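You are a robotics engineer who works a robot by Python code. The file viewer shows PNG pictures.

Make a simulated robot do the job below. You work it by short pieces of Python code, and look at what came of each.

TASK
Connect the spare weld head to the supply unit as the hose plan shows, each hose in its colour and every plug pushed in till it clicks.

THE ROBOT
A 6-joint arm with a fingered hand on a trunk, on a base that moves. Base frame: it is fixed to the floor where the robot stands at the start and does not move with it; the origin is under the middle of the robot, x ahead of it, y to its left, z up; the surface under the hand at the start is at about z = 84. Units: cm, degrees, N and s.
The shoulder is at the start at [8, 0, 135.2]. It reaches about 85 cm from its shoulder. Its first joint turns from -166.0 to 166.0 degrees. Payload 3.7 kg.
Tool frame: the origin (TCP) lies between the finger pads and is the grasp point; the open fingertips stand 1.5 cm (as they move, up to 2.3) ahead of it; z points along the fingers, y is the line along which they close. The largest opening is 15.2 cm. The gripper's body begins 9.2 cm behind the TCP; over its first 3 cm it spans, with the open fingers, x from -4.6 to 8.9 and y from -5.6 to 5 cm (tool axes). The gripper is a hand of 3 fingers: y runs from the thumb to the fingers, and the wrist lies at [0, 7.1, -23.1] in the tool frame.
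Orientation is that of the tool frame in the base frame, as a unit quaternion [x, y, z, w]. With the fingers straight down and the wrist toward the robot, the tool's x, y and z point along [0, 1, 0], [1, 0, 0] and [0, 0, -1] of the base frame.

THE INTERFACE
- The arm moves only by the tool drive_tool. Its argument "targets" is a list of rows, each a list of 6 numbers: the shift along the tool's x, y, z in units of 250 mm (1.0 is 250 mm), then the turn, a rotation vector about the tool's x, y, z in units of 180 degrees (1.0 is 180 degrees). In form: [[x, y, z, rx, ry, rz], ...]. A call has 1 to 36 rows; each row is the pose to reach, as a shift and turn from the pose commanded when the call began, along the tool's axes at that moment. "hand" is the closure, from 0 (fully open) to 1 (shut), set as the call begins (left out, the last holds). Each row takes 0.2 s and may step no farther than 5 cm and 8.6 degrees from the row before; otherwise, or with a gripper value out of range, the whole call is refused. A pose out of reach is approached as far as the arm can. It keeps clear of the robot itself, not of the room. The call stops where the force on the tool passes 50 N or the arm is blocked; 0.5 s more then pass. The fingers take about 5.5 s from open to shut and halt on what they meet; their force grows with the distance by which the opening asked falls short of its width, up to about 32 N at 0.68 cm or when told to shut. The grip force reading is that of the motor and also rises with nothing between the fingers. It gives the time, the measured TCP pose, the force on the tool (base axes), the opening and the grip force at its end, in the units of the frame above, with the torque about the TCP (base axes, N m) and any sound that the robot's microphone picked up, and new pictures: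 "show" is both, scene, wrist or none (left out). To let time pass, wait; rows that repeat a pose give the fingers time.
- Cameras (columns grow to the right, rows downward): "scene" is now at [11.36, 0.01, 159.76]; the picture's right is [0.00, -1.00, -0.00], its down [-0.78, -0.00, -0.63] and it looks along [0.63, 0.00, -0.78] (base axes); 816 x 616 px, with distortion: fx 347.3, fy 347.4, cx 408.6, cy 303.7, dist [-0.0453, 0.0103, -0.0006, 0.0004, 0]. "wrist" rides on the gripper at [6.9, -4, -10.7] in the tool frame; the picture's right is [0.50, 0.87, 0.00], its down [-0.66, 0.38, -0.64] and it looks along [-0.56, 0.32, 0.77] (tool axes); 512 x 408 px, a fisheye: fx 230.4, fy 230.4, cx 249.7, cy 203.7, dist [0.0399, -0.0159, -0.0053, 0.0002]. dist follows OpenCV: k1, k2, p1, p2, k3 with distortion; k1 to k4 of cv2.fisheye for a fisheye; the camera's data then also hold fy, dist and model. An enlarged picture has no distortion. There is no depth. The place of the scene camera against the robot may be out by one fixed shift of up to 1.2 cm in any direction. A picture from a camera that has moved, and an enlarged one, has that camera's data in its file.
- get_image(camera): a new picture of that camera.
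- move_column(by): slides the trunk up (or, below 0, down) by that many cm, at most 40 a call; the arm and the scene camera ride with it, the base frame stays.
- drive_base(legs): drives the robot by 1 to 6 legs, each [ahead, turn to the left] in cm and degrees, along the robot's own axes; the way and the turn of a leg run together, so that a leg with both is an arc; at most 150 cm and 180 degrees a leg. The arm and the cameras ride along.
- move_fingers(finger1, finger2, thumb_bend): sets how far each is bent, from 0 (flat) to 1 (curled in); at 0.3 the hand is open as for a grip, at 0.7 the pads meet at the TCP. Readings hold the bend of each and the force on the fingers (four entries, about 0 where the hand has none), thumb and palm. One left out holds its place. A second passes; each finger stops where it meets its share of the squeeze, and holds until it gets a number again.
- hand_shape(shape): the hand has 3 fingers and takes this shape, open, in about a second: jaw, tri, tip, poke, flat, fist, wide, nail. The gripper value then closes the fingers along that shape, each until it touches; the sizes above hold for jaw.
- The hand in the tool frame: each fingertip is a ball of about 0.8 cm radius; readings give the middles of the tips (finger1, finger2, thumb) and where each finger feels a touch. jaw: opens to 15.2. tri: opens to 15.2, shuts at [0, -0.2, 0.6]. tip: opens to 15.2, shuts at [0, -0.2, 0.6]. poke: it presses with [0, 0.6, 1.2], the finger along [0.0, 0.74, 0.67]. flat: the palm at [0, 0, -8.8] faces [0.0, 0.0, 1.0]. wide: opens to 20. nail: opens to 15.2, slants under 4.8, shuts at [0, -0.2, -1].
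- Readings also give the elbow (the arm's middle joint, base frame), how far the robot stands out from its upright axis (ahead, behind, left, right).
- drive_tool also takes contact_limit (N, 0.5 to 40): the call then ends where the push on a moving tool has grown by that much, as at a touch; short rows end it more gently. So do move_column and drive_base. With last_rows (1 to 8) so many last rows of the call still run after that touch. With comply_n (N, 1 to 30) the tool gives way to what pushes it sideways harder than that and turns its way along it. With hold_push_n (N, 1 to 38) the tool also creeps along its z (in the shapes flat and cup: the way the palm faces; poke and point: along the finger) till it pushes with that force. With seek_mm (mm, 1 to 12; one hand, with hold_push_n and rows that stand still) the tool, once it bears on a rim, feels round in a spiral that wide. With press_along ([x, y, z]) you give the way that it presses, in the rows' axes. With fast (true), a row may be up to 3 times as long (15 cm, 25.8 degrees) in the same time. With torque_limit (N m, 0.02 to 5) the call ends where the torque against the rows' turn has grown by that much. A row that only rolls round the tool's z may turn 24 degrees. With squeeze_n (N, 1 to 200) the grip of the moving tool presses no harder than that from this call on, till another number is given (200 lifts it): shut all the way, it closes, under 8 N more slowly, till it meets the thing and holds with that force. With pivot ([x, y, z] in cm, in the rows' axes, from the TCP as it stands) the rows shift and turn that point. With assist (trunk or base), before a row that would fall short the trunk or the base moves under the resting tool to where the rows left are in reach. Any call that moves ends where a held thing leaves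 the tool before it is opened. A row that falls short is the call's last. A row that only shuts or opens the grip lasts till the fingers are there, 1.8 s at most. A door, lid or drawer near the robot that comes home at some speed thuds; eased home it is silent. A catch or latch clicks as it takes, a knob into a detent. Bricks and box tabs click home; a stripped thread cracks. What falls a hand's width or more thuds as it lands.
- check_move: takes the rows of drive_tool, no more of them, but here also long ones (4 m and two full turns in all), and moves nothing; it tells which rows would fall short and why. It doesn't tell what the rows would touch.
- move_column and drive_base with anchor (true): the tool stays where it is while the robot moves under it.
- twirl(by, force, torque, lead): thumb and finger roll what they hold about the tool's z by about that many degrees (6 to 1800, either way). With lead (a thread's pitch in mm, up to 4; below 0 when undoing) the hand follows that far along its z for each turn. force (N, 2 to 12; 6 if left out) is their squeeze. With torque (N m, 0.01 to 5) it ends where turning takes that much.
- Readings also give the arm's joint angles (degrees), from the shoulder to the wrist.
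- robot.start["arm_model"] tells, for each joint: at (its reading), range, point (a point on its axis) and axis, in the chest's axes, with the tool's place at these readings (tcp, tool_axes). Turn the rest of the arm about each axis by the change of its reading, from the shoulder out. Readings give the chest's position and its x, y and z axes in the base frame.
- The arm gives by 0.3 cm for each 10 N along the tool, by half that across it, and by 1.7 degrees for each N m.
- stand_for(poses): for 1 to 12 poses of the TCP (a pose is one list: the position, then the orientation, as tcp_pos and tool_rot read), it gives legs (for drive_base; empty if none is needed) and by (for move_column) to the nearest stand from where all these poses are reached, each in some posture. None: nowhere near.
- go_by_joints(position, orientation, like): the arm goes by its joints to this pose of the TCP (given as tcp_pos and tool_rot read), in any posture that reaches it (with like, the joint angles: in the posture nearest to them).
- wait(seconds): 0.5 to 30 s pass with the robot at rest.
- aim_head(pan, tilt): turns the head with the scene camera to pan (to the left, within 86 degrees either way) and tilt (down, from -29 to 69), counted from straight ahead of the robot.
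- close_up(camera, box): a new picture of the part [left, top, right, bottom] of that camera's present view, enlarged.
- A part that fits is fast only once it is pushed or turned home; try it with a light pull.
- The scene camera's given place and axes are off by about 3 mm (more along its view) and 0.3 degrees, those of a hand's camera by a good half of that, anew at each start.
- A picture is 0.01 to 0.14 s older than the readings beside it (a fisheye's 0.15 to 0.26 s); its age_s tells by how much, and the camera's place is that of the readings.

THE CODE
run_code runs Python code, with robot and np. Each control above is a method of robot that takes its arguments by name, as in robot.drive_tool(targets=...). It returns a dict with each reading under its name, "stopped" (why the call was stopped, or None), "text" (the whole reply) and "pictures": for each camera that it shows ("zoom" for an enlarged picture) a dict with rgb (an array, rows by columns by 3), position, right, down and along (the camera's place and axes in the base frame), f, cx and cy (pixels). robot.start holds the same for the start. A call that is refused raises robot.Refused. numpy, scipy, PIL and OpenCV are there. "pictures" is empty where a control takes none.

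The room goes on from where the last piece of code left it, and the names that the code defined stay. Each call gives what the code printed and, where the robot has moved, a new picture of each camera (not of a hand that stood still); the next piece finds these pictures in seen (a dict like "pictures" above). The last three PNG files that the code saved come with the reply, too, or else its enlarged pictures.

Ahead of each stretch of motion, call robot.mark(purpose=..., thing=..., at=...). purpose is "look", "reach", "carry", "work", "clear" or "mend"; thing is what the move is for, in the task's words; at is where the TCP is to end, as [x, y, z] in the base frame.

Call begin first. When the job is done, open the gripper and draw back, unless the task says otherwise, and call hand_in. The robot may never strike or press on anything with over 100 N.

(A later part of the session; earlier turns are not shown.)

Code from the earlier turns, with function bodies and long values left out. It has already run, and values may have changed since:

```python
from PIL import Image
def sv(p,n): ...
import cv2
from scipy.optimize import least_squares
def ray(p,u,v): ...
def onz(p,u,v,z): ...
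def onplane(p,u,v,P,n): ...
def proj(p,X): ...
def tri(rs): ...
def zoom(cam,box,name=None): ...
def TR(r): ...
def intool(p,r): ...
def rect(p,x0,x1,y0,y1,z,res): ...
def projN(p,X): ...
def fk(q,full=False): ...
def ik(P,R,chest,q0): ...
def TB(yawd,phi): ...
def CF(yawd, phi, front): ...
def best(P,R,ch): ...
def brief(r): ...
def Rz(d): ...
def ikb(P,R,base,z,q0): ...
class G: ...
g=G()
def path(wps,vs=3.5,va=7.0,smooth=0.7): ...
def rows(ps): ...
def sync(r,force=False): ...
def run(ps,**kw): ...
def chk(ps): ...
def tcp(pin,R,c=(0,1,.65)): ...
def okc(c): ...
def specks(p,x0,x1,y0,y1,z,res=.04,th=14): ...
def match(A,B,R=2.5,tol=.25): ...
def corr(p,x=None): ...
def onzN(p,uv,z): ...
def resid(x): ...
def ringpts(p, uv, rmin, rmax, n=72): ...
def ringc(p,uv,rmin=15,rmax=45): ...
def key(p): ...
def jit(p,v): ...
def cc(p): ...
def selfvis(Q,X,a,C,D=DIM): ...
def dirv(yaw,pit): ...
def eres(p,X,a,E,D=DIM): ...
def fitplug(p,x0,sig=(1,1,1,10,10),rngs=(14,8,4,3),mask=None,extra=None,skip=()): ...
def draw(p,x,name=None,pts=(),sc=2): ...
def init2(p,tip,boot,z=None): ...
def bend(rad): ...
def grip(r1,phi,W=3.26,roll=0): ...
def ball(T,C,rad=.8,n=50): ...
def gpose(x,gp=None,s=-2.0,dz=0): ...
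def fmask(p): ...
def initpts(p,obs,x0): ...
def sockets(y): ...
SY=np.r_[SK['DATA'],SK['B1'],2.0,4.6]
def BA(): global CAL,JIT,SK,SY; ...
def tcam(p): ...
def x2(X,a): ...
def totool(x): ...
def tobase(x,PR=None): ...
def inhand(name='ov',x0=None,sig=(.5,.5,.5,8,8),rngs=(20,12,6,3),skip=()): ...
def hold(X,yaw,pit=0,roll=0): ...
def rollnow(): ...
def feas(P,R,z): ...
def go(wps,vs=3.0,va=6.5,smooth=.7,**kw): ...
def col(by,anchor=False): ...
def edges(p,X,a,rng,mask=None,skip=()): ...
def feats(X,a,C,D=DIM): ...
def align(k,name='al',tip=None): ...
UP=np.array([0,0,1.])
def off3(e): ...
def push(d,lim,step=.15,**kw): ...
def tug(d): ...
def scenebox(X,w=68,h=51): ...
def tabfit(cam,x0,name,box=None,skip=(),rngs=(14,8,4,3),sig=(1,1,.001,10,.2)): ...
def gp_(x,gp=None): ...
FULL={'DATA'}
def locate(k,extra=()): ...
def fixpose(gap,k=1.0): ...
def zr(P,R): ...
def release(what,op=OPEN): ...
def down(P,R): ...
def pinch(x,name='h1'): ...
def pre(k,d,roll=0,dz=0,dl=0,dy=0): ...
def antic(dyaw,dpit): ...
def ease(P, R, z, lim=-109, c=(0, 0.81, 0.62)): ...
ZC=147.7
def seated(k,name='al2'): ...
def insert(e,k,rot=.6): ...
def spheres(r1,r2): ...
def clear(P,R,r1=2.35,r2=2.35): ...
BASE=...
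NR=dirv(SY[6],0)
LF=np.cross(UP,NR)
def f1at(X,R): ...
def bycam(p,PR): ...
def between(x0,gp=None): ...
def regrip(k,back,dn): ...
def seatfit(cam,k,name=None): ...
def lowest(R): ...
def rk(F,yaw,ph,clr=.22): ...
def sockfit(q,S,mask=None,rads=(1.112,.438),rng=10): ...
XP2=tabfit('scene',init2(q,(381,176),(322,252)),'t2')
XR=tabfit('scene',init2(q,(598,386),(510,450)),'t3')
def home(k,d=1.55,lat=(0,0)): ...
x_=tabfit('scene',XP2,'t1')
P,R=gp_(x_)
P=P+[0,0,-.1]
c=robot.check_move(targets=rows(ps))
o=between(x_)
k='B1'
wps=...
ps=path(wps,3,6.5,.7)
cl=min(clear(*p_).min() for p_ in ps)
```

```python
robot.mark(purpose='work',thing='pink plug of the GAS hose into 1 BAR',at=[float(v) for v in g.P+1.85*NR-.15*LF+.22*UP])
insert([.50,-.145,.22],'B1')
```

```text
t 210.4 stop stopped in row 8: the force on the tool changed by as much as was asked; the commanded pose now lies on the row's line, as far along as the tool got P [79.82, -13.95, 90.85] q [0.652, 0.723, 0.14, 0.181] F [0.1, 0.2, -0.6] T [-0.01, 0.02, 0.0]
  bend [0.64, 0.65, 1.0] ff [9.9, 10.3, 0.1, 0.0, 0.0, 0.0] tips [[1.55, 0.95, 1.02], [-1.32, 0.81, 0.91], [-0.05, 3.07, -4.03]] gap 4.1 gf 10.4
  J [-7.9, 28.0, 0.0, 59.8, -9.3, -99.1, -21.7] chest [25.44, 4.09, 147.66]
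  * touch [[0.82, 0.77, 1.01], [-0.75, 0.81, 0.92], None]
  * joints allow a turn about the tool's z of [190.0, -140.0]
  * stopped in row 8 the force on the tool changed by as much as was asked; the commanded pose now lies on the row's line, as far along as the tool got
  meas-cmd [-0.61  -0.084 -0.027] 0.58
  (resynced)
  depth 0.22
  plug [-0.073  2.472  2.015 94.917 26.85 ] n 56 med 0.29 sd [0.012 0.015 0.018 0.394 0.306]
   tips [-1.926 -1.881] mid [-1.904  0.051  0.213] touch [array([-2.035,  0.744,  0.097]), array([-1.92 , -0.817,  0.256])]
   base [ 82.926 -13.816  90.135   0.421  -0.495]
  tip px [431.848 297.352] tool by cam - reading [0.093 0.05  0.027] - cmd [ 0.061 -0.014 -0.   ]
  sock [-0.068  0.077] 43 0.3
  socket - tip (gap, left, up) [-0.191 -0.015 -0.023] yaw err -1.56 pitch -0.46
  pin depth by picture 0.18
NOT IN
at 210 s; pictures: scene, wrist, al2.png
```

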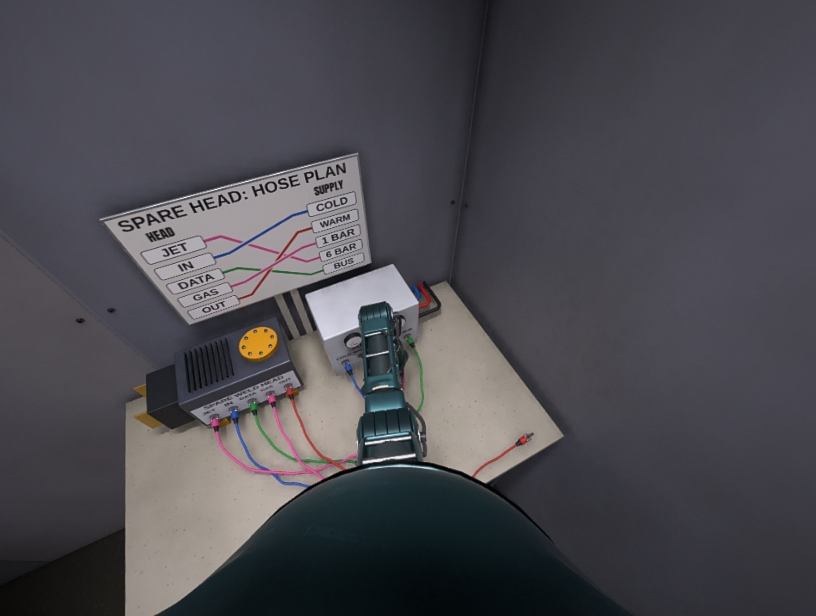

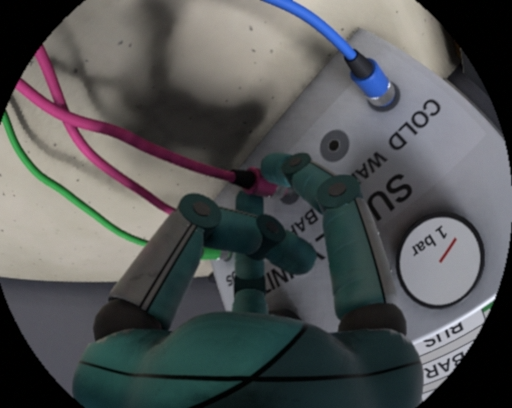

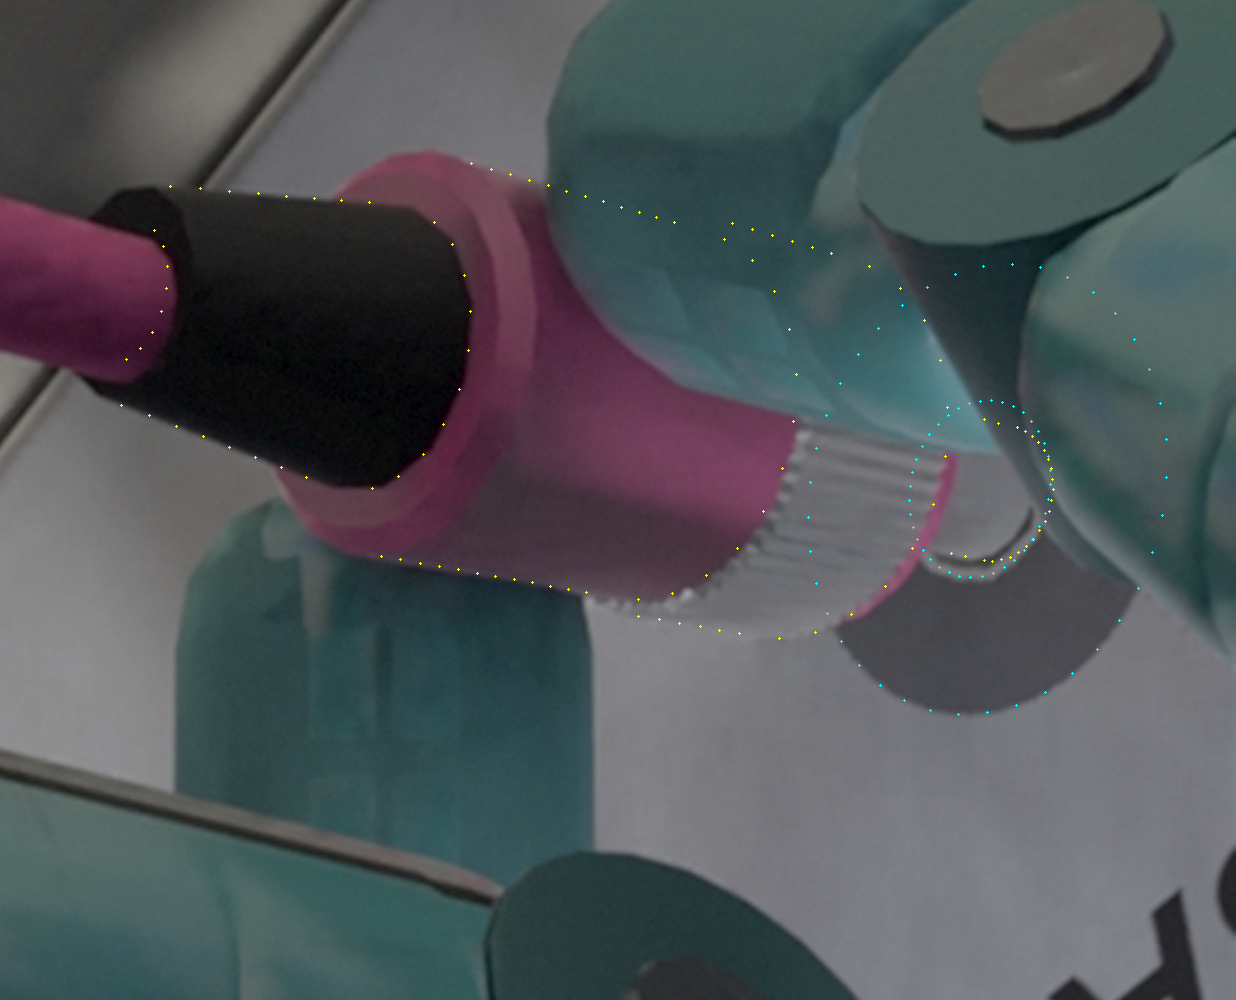

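```python
r=push(.6*NR,7.5,step=.15);d,e2=seated('B1')
if d>.3 and abs(e2[1]-e2[2])<.12:
    home('B1',1.6);seated('B1')
```

```text
t 211.5 stop None P [80.1, -13.85, 90.89] q [0.652, 0.722, 0.14, 0.185] F [-5.2, -0.9, -0.8] T [0.04, 0.04, 0.01]
  bend [0.64, 0.65, 1.0] ff [11.3, 12.0, 0.0, 0.1, 0.0, 0.0] tips [[1.55, 0.95, 1.02], [-1.29, 0.7, 0.9], [-0.05, 3.0, -3.95]] gap 4.04 gf 11.7
  J [-8.2, 28.5, 0.0, 58.9, -9.3, -98.5, -21.2] chest [25.22, 4.03, 147.62]
  * touch [[0.92, 0.79, 0.96], [-0.75, 0.81, 0.86], None]
  * joints allow a turn about the tool's z of [190.0, -140.0]
  meas-cmd [-0.352  0.015  0.013] 0.24
  went 0.6 of 0.6
  plug [-0.085  2.394  2.054 95.933 29.007] n 53 med 0.38 sd [0.013 0.016 0.019 0.414 0.306]
   tips [-1.906 -1.925] mid [-1.915  0.052  0.189] touch [array([-2.017,  0.834,  0.133]), array([-1.897, -0.825,  0.314])]
   base [ 83.16  -13.75   90.125  -0.708  -2.262]
  tip px [424.257 292.776] tool by cam - reading [ 0.06   0.115 -0.064] - cmd [-0.292  0.13  -0.051]
  sock [ 0.083 -0.044] 41 0.27
  socket - tip (gap, left, up) [-0.393  0.02   0.004] yaw err -2.5 pitch -2.33
  pin depth by picture 0.33
t 213.6 stop None P [81.07, -13.91, 90.79] q [0.652, 0.723, 0.139, 0.18] F [-12.0, -2.0, -0.4] T [-0.02, 0.06, 0.0]
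  bend [0.64, 0.66, 1.0] ff [13.7, 15.7, 0.1, 0.0, 0.0, 0.1] tips [[1.55, 0.76, 1.02], [-1.29, 0.7, 0.9], [-0.05, 3.0, -3.95]] gap 4.03 gf 15.0
  J [-8.7, 31.9, 0.0, 52.4, -9.3, -96.0, -20.2] chest [25.05, 3.95, 147.64]
  * touch [[0.89, 0.87, 0.89], [-0.71, 0.79, 0.88], None]
  * joints allow a turn about the tool's z of [190.0, -140.0]
  * heard snap
  meas-cmd [-0.981 -0.099 -0.087] 0.72
  went 1.6 of 1.6
t 215.0 stop None P [80.89, -13.91, 90.83] q [0.651, 0.722, 0.141, 0.186] F [2.9, -2.0, -3.6] T [-0.01, 0.02, -0.03]
  bend [0.64, 0.65, 1.0] ff [8.0, 9.8, 0.1, 0.0, 0.1, 0.0] tips [[1.5, 0.88, 1.01], [-1.25, 0.76, 0.89], [-0.05, 3.0, -3.95]] gap 4.07 gf 9.2
  J [-8.4, 29.6, 0.0, 57.0, -9.2, -97.4, -20.8] chest [25.53, 4.06, 147.56]
  * mean force [3.15, -2.06, -2.73]
  * touch [[0.89, 0.8, 1.05], [-0.73, 0.82, 0.94], None]
  * joints allow a turn about the tool's z of [190.0, -140.0]
  meas-cmd [ 0.182 -0.053 -0.047] 0.1
  plug [-0.071  2.435  2.073 95.081 28.169] n 57 med 0.43 sd [0.011 0.015 0.015 0.338 0.304]
   tips [-1.99  -1.938] mid [-1.964  0.052  0.223] touch [array([-1.994,  0.813,  0.093]), array([-1.902, -0.799,  0.267])]
   base [ 83.996 -13.787  90.075   0.162  -1.282]
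  tip px [428.312 292.653] tool by cam - reading [0.175 0.199 0.036] - cmd [ 0.357  0.145 -0.011]
  sock [0.121 0.039] 34 0.21
  socket - tip (gap, left, up) [-1.348  0.03   0.005] yaw err -1.7 pitch -1.2
  pin depth by picture 1.27
at 215 s; pictures: scene, wrist, al2.png
```

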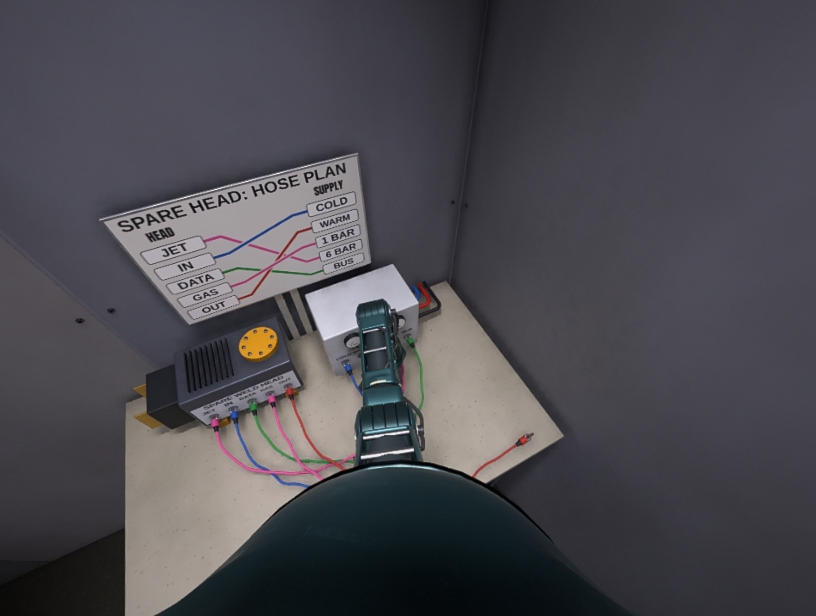

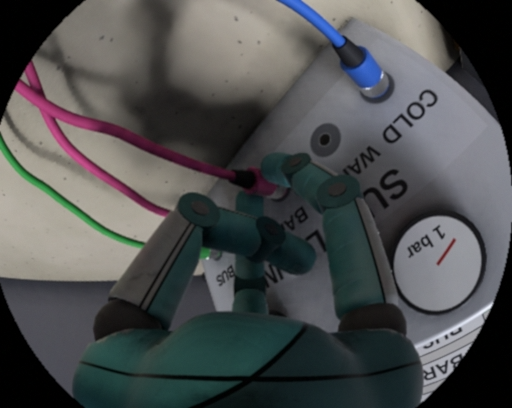

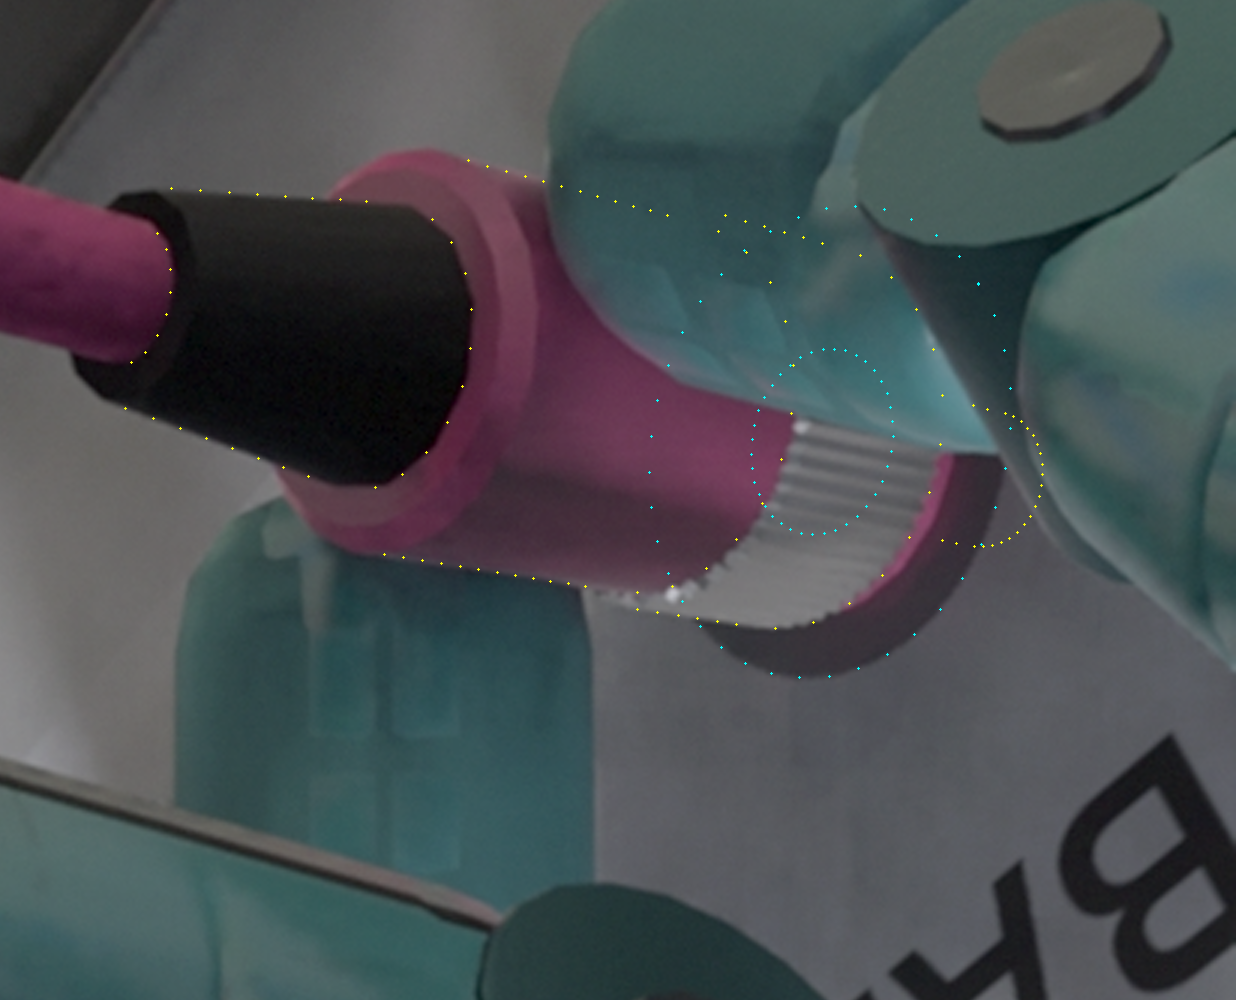

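```python
x_=tabfit('scene',XR,'t1');P,R=gp_(x_);P=P+[0,0,-.1]
print(ikb(P,R,BASE,ZC,[0,50,0,70,0,-80,0]))
dn=down(P,R)
wps=[(g.P+[-.5,.1,2.9],g.R,1.5),ease(tcp([75,-17.5,94.3],TB(-12,31)),TB(-12,31),ZC),ease(tcp([62,-27,93],TB(-48,30)),TB(-48,30),ZC),ease(tcp([51,-35.5,91.5],TB(-75,29)),TB(-75,29),ZC)]+dn
ps=path(wps,3,6.5,.7);cl=min(clear(*p_).min() for p_ in ps);c=robot.check_move(targets=rows(ps));print(len(ps),cl,c['text'])
```

```text
plug [ 48.051 -39.397  84.897 -84.388   0.032] n 115 med 0.23 sd [0.005 0.005 0.001 0.114 0.166]
(array([ 40.746,  10.252,   0.   ,  74.41 ,   3.57 , -95.077,  18.93 ]), np.float64(2.2440963852103837e-14))
  lean 2
  lean 4
  lean 2
24 0.8 every row is in reach
fingertips at the last pose, as now bent (base frame): [[49.2, -37.3, 84.8], [46.4, -37.5, 84.8], [47.7, -36.8, 90.2]]
at 215 s; pictures: scene, wrist, t1.png
```

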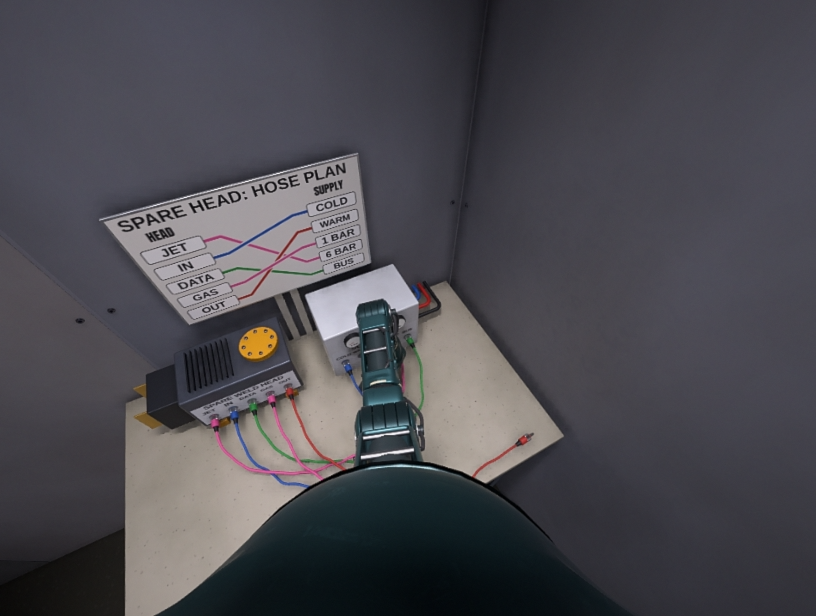

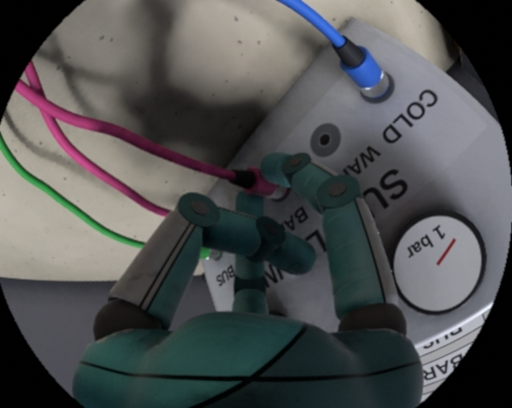

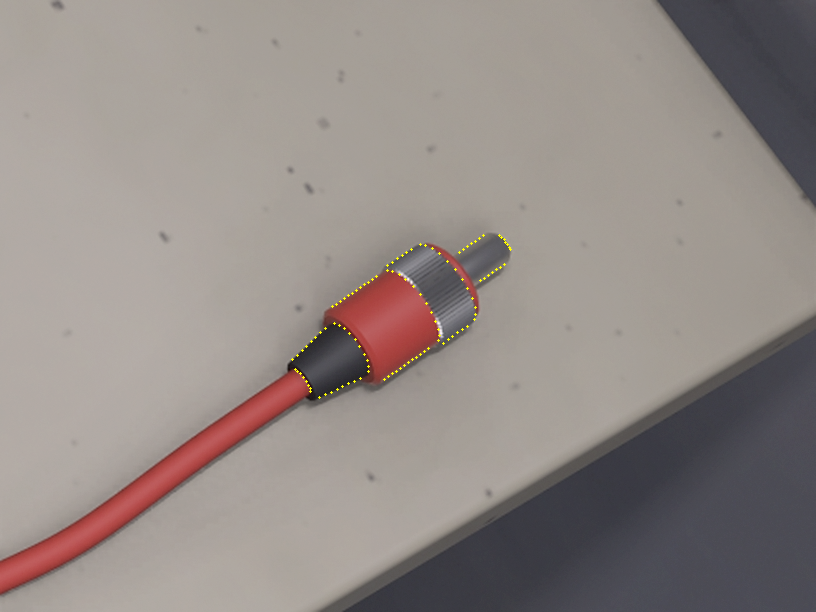

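```python
release('pink plug in 1 BAR')
robot.mark(purpose='reach',thing='free red plug of the OUT hose',at=P.tolist())
r=go(wps);o=between(x_)
if abs(o[1])<.2 and abs(o[0])<.35: pinch(x_)
```

```text
t 216.2 stop None P [80.61, -13.84, 90.93] q [0.651, 0.723, 0.142, 0.184] F [-0.2, 0.1, -0.1] T [0.0, -0.02, 0.03]
  bend [0.62, 0.62, 0.99] ff [0.1, 0.0, 0.0, 0.0, 0.0, 0.0] tips [[2.06, 1.18, 0.59], [-2.03, 1.22, 0.54], [-0.06, 3.03, -4.09]] gap 3.86 gf 0.0
  J [-8.3, 29.3, 0.0, 57.6, -9.2, -97.7, -21.0] chest [25.31, 4.07, 147.5]
  * mean force [0.39, -0.57, -0.54]
  meas-cmd [-0.098  0.017  0.053] 0.21
t 221.3 stop None P [47.62, -36.23, 85.27] q [0.967, 0.048, 0.01, 0.25] F [0.5, 0.5, -0.7] T [0.02, -0.01, 0.0]
  bend [0.62, 0.62, 1.0] ff [0.0, 0.0, 0.1, 0.0, 0.1, 0.1] tips [[2.04, 1.21, 0.62], [-2.03, 1.22, 0.54], [-0.01, 2.88, -3.98]] gap 3.79 gf 0.1
  J [40.7, 9.9, 0.0, 75.3, 3.3, -95.8, 19.1] chest [25.33, 4.04, 147.5]
  * joints allow a turn about the tool's z of [140.0, -190.0]
  meas-cmd [-0.127  0.073  0.05 ] 0.27
  cam noise [0.002 0.179 0.019]
  plug [ 47.896 -39.468  84.887 -84.732  -0.411] n 104 med 0.26 sd [0.004 0.007 0.001 0.095 0.102]
  plug off (fwd,left,up) [ 0.14  -0.023  0.04 ]
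t 222.2 stop None P [47.66, -36.13, 85.47] q [0.967, 0.047, 0.01, 0.25] F [0.6, 0.2, 5.5] T [-0.02, -0.01, -0.01]
  bend [0.65, 0.65, 1.0] ff [11.6, 10.4, 0.1, 0.0, 0.0, 0.1] tips [[1.37, 0.81, 0.81], [-1.35, 0.83, 0.92], [0.0, 2.91, -4.01]] gap 3.95 gf 11.2
  J [40.7, 9.9, 0.0, 75.5, 3.4, -95.9, 19.1] chest [25.33, 4.09, 147.56]
  * mean force [-0.12, 0.14, 2.0]
  * touch [[0.93, 0.7, 0.95], [-0.85, 0.75, 0.89], None]
  meas-cmd [-0.087  0.173  0.25 ] 0.26
  plug [-0.044  2.586  2.052 90.117 29.437] n 70 med 0.3 sd [0.01  0.01  0.014 0.252 0.195]
   tips [-2.16  -2.083] mid [-2.122  0.051  0.166] touch [array([-2.186,  0.971,  0.032]), array([-2.169, -0.809,  0.111])]
   base [ 47.926 -39.376  84.928 -84.6    -0.458]
at 222 s; pictures: scene, wrist, h1.png
```

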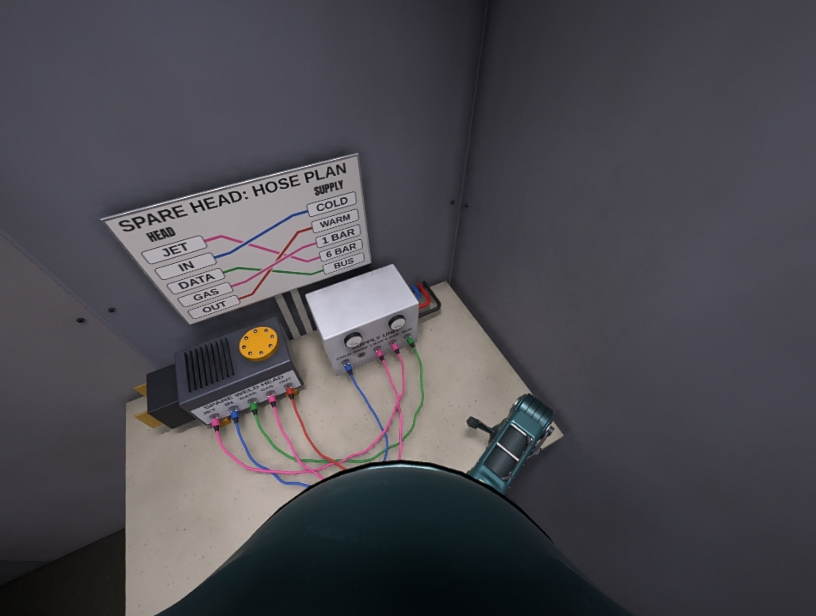

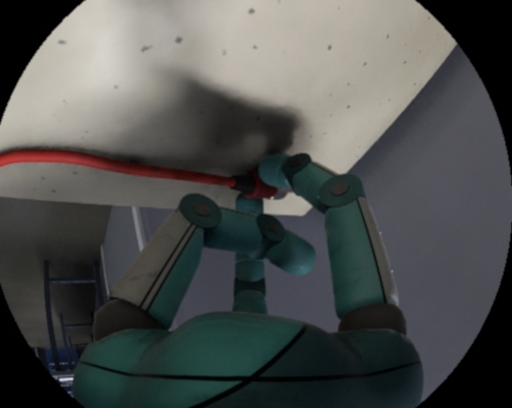

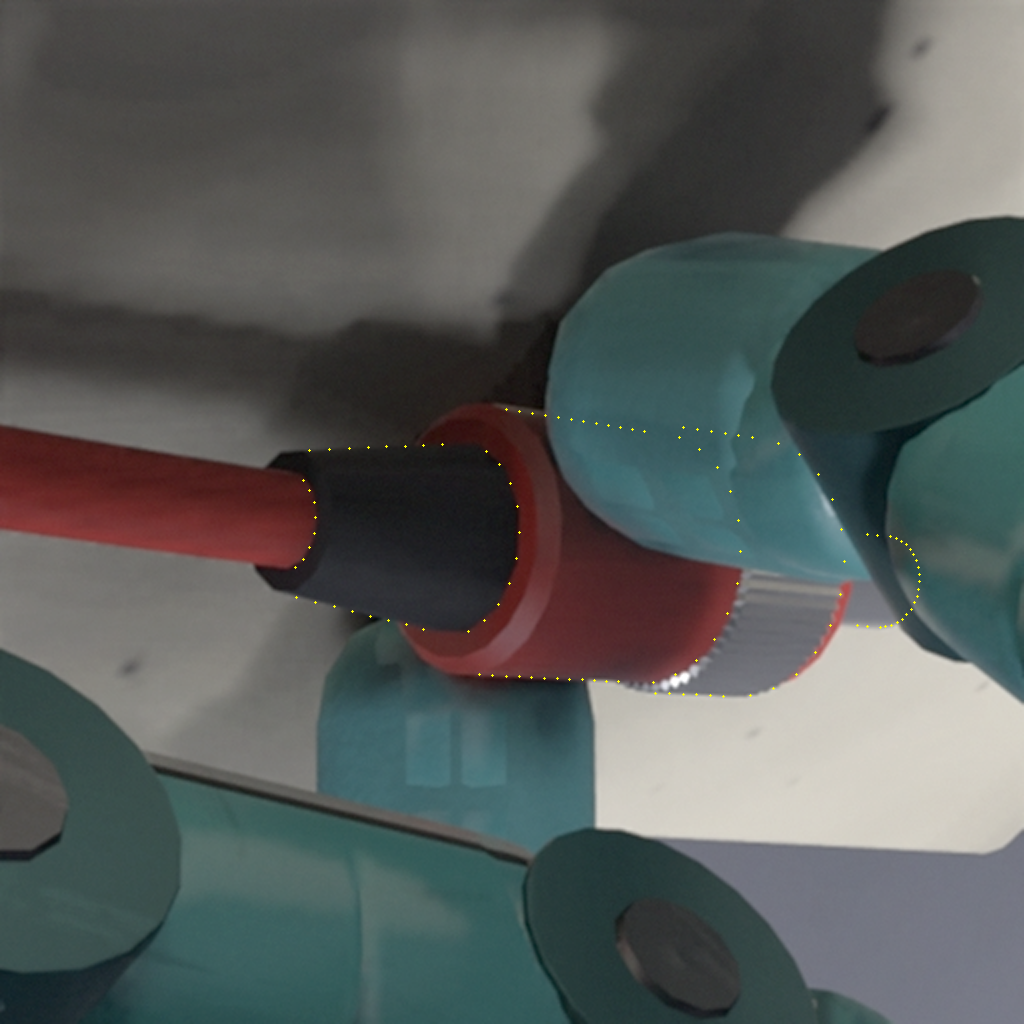

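```python
antic(2.8,-2.8);k='WARM'
wps=[(g.P+[0,0,3],g.R,1.5),ease(*hold([59,-34,92],-60),ZC),ease(*hold([70.5,-21.5,93.3],-30),ZC),ease(*hold([75.3,-10.6,92.6],-7),ZC),ease(*pre(k,3.2,0,.4,0),ZC,-112),pre(k,1.0,0)+(1.0,),pre(k,.5,0,.05)+(.2,)]
ps=path(wps,3,6.5,.7);cl=min(clear(*p_).min() for p_ in ps);print(len(ps),cl);assert cl>.5
robot.mark(purpose='carry',thing='red plug of the OUT hose to WARM',at=wps[-1][0].tolist())
r=go(wps)
inhand(None,skip=('ak',));locate(k,());e=align(k,'al1')
```

```text
lean 6
  lean 8
  lean 6
24 2.4
t 227.5 stop None P [78.96, -9.36, 90.59] q [0.659, 0.717, 0.16, 0.163] F [-0.1, -0.2, -0.7] T [-0.01, -0.03, 0.03]
  bend [0.65, 0.64, 1.0] ff [9.7, 9.9, 0.0, 0.1, 0.0, 0.0] tips [[1.28, 0.79, 0.91], [-1.35, 0.83, 0.92], [-0.05, 2.87, -4.01]] gap 3.97 gf 10.0
  J [-11.7, 24.3, 0.0, 65.8, -5.4, -102.7, -17.9] chest [25.34, 4.0, 147.5]
  * touch [[0.83, 0.78, 0.9], [-0.96, 0.81, 0.88], None]
  * joints allow a turn about the tool's z of [190.0, -140.0]
  meas-cmd [ 0.04  -0.084 -0.072] 0.24
  plug [-0.019  2.657  2.104 87.904 26.505] n 62 med 0.5 sd [0.014 0.013 0.015 0.385 0.31 ]
   tips [-2.16  -2.206] mid [-2.183  0.052  0.24 ] touch [array([-2.188,  0.917,  0.255]), array([-2.229, -0.873,  0.257])]
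   base [82.268 -9.134 89.885  6.392 -0.194]
  sock [-0.006  0.006] 48 0.23
  jit [ 0.     0.008 -0.006  0.001  0.001  0.001] res [0.]
  tip px [449.24  290.251] tool by cam - reading [0.007 0.146 0.049] - cmd [ 0.048  0.062 -0.022]
  sock [ 0.001 -0.   ] 48 0.24
  socket - tip (gap, left, up) [ 0.394 -0.297  0.117] yaw err 4.52 pitch -0.11
at 228 s; pictures: scene, wrist, al1.png
```

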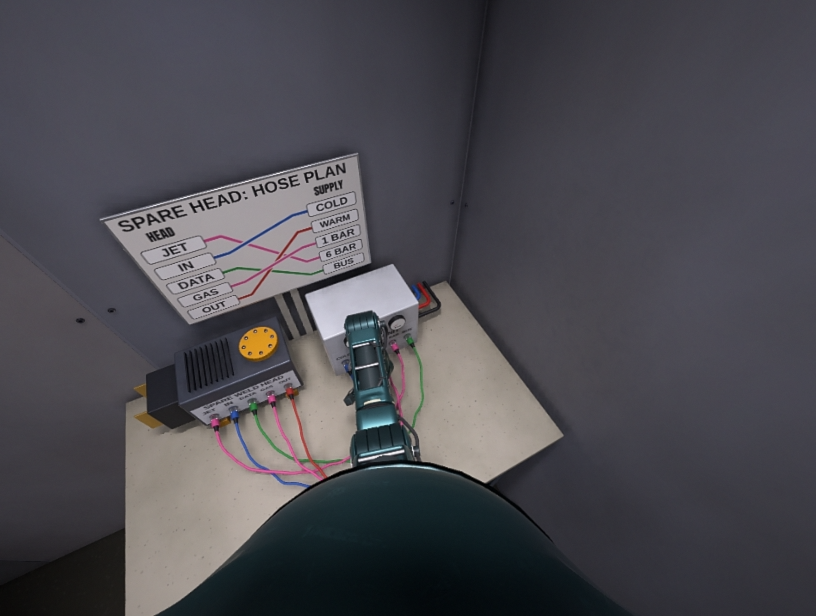

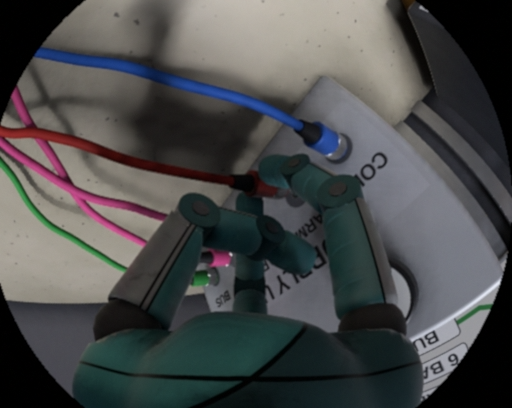

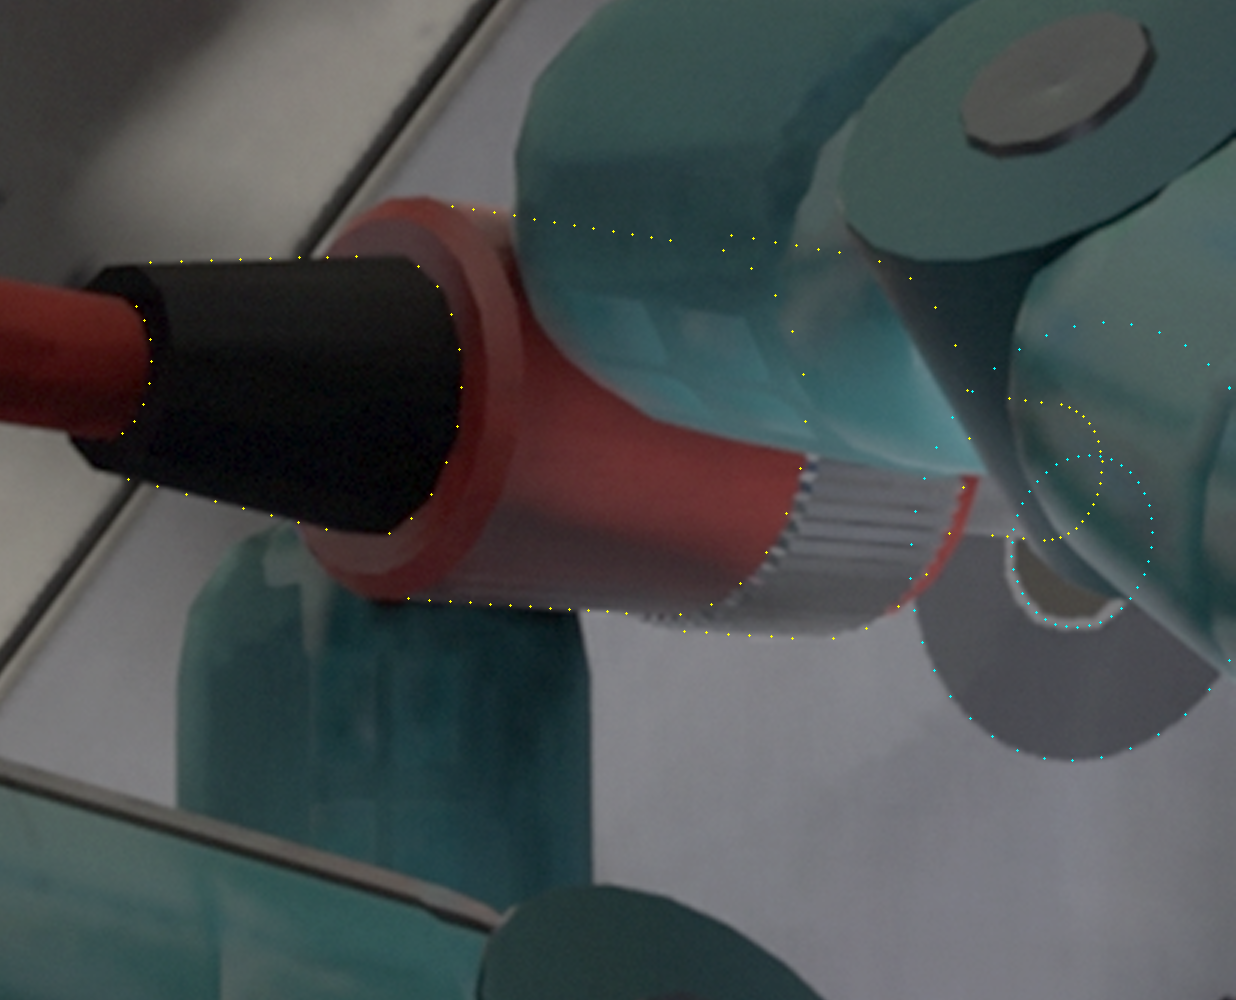

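```python
robot.mark(purpose='work',thing='red plug of the OUT hose into WARM',at=[float(v) for v in g.P+1.75*NR-.1*LF+.13*UP])
g.e=np.array([.40,-.275,.135]);Pa,Ra=fixpose(.25,.6)
r=run(path([(Pa,Ra,.2)]))
inhand(None,skip=('ak',));locate(k,());e=align(k,'al1')
```

```text
t 228.3 stop None P [79.13, -9.36, 90.8] q [0.675, 0.702, 0.157, 0.166] F [0.8, 0.2, -0.2] T [-0.03, 0.02, 0.01]
  bend [0.65, 0.64, 1.0] ff [9.9, 10.0, 0.0, 0.0, 0.1, 0.1] tips [[1.28, 0.79, 0.91], [-1.35, 0.83, 0.92], [-0.05, 2.87, -4.01]] gap 3.96 gf 10.4
  J [-12.0, 24.5, 0.0, 65.8, -4.7, -103.2, -15.1] chest [25.33, 4.01, 147.5]
  * touch [[0.81, 0.78, 0.99], [-0.88, 0.77, 0.92], None]
  * joints allow a turn about the tool's z of [180.0, -150.0]
  meas-cmd [ 0.065 -0.035  0.009] 0.33
  plug [-0.016  2.657  2.108 87.817 26.51 ] n 61 med 0.48 sd [0.014 0.013 0.015 0.371 0.319]
   tips [-2.16 -2.21] mid [-2.185  0.052  0.243] touch [array([-2.15 ,  0.897,  0.177]), array([-2.248, -0.791,  0.207])]
   base [82.447 -9.278 90.093  3.913 -0.187]
  sock [-0.145  0.066] 35 0.23
  jit [ 0.01   0.13  -0.07   0.013  0.008  0.014] res [0.003]
  tip px [449.433 289.754] tool by cam - reading [-0.057  0.214 -0.005] - cmd [0.007 0.179 0.004]
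  sock [-0.     0.002] 35 0.25
  socket - tip (gap, left, up) [ 0.281 -0.157 -0.025] yaw err 1.97 pitch -0.22
at 228 s; pictures: scene, wrist, al1.png
```

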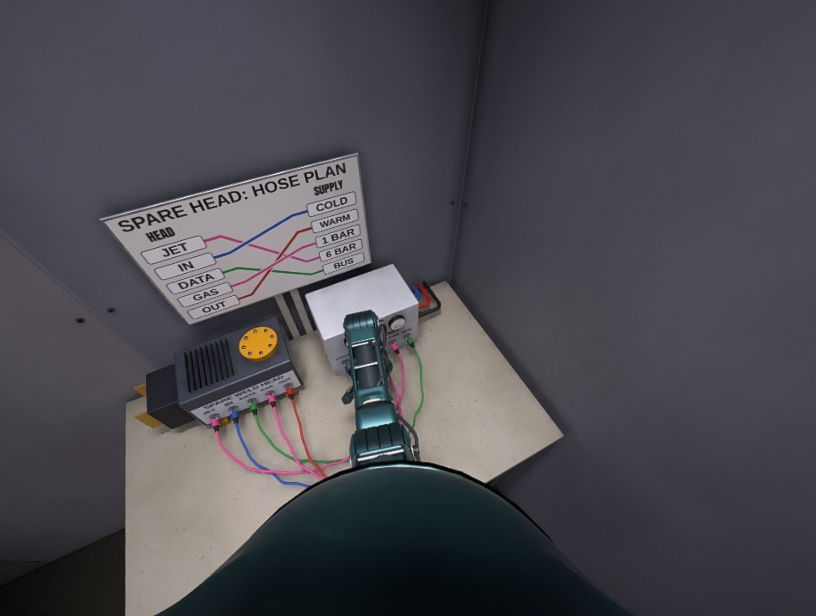

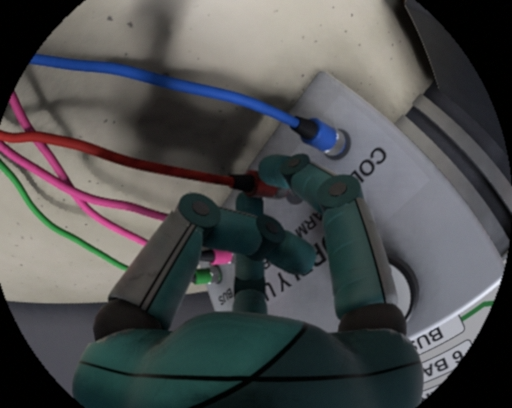

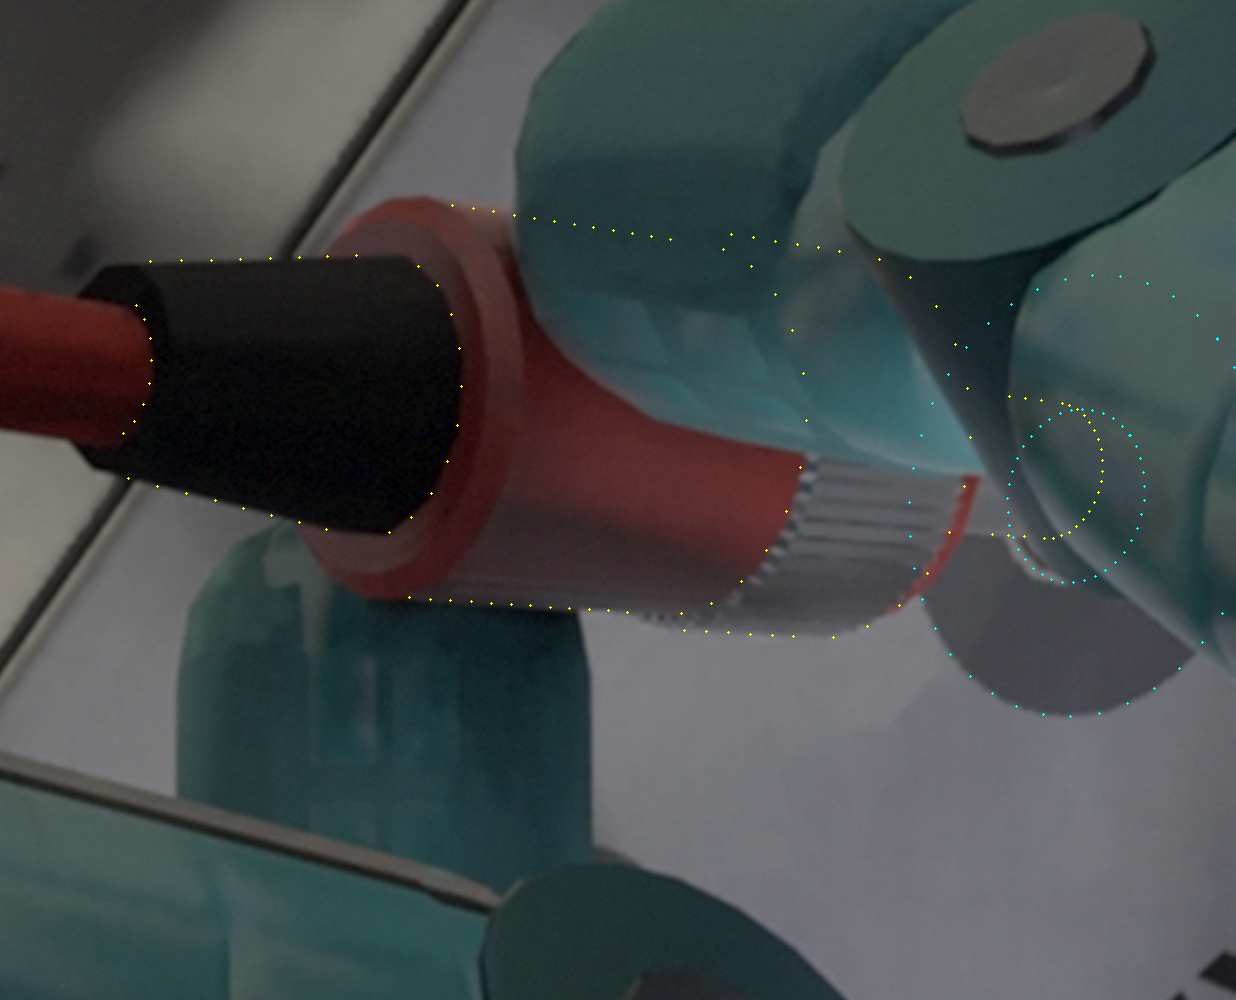

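```python
def locate2(k,extra=()):
    ky=key(g.p);JIT.pop(ky,None);full=robot.get_image(camera='wrist')['pictures']['wrist'];ob=[]
    uv,_,_=sockfit(cc(g.p),SK[k],fmask(g.p),rads=(1.112,.438),rng=16);ob.append((g.p,SK[k],uv))
    for n in extra:
        u=projN(cc(full),SK[n]);u=np.clip(u,[43,40],[469,368]);p=zoom('wrist',[u[0]-43,u[1]-40,u[0]+43,u[1]+40]);q=cc(p);S=SK[n]
        for it in range(2):
            pts=np.array([S+s_*NR+.95*(np.cos(t)*LF+np.sin(t)*UP) for s_ in(-.1,-3) for t in np.linspace(0,6.28,40)])
            m2=fmask(p).copy();cv2.fillConvexPoly(m2,cv2.convexHull(projN(q,pts).round().astype('i4')),1)
            uv,rp,S=sockfit(q,S,m2,rads=(1.112,.438),rng=14 if it==0 else 6)
        ob.append((p,SK[n],uv));I=cv2.resize(p['rgb'],None,fx=2,fy=2,interpolation=cv2.INTER_CUBIC)
        Image.fromarray(draw(q,np.r_[S,SY[6],0],None,pts=rp,sc=2)).save('nb.png')
    def f(v):
        o=[]
        for p,S,uv in ob: a,d=ray(jit(corr(p),v),*uv);o.append(np.cross(S-a,d)/.012)
        return np.r_[np.concatenate(o),v[:3]/.08,v[3:]/.06]
    s=least_squares(f,np.zeros(6),loss='soft_l1',f_scale=2);JIT[ky]=s.x;print('  jit',s.x,'res',np.linalg.norm(s.fun[:-6].reshape(-1,3),axis=1)*.012)
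locate2('WARM',('COLD',));e=align('WARM','al1')
```

```text
sock [-0.145  0.066] 35 0.23
  sock [-0.122  0.111] 53 0.23
  sock [-0.001  0.001] 57 0.25
  jit [ 0.018  0.118 -0.099 -0.012  0.009  0.032] res [0.017 0.02 ]
  tip px [449.433 289.754] tool by cam - reading [-0.048  0.201 -0.031] - cmd [ 0.017  0.166 -0.022]
  sock [-0.006 -0.019] 35 0.24
  socket - tip (gap, left, up) [ 0.272 -0.151 -0.019] yaw err 1.99 pitch -0.23
at 228 s; pictures: nb.png, al1.png
```

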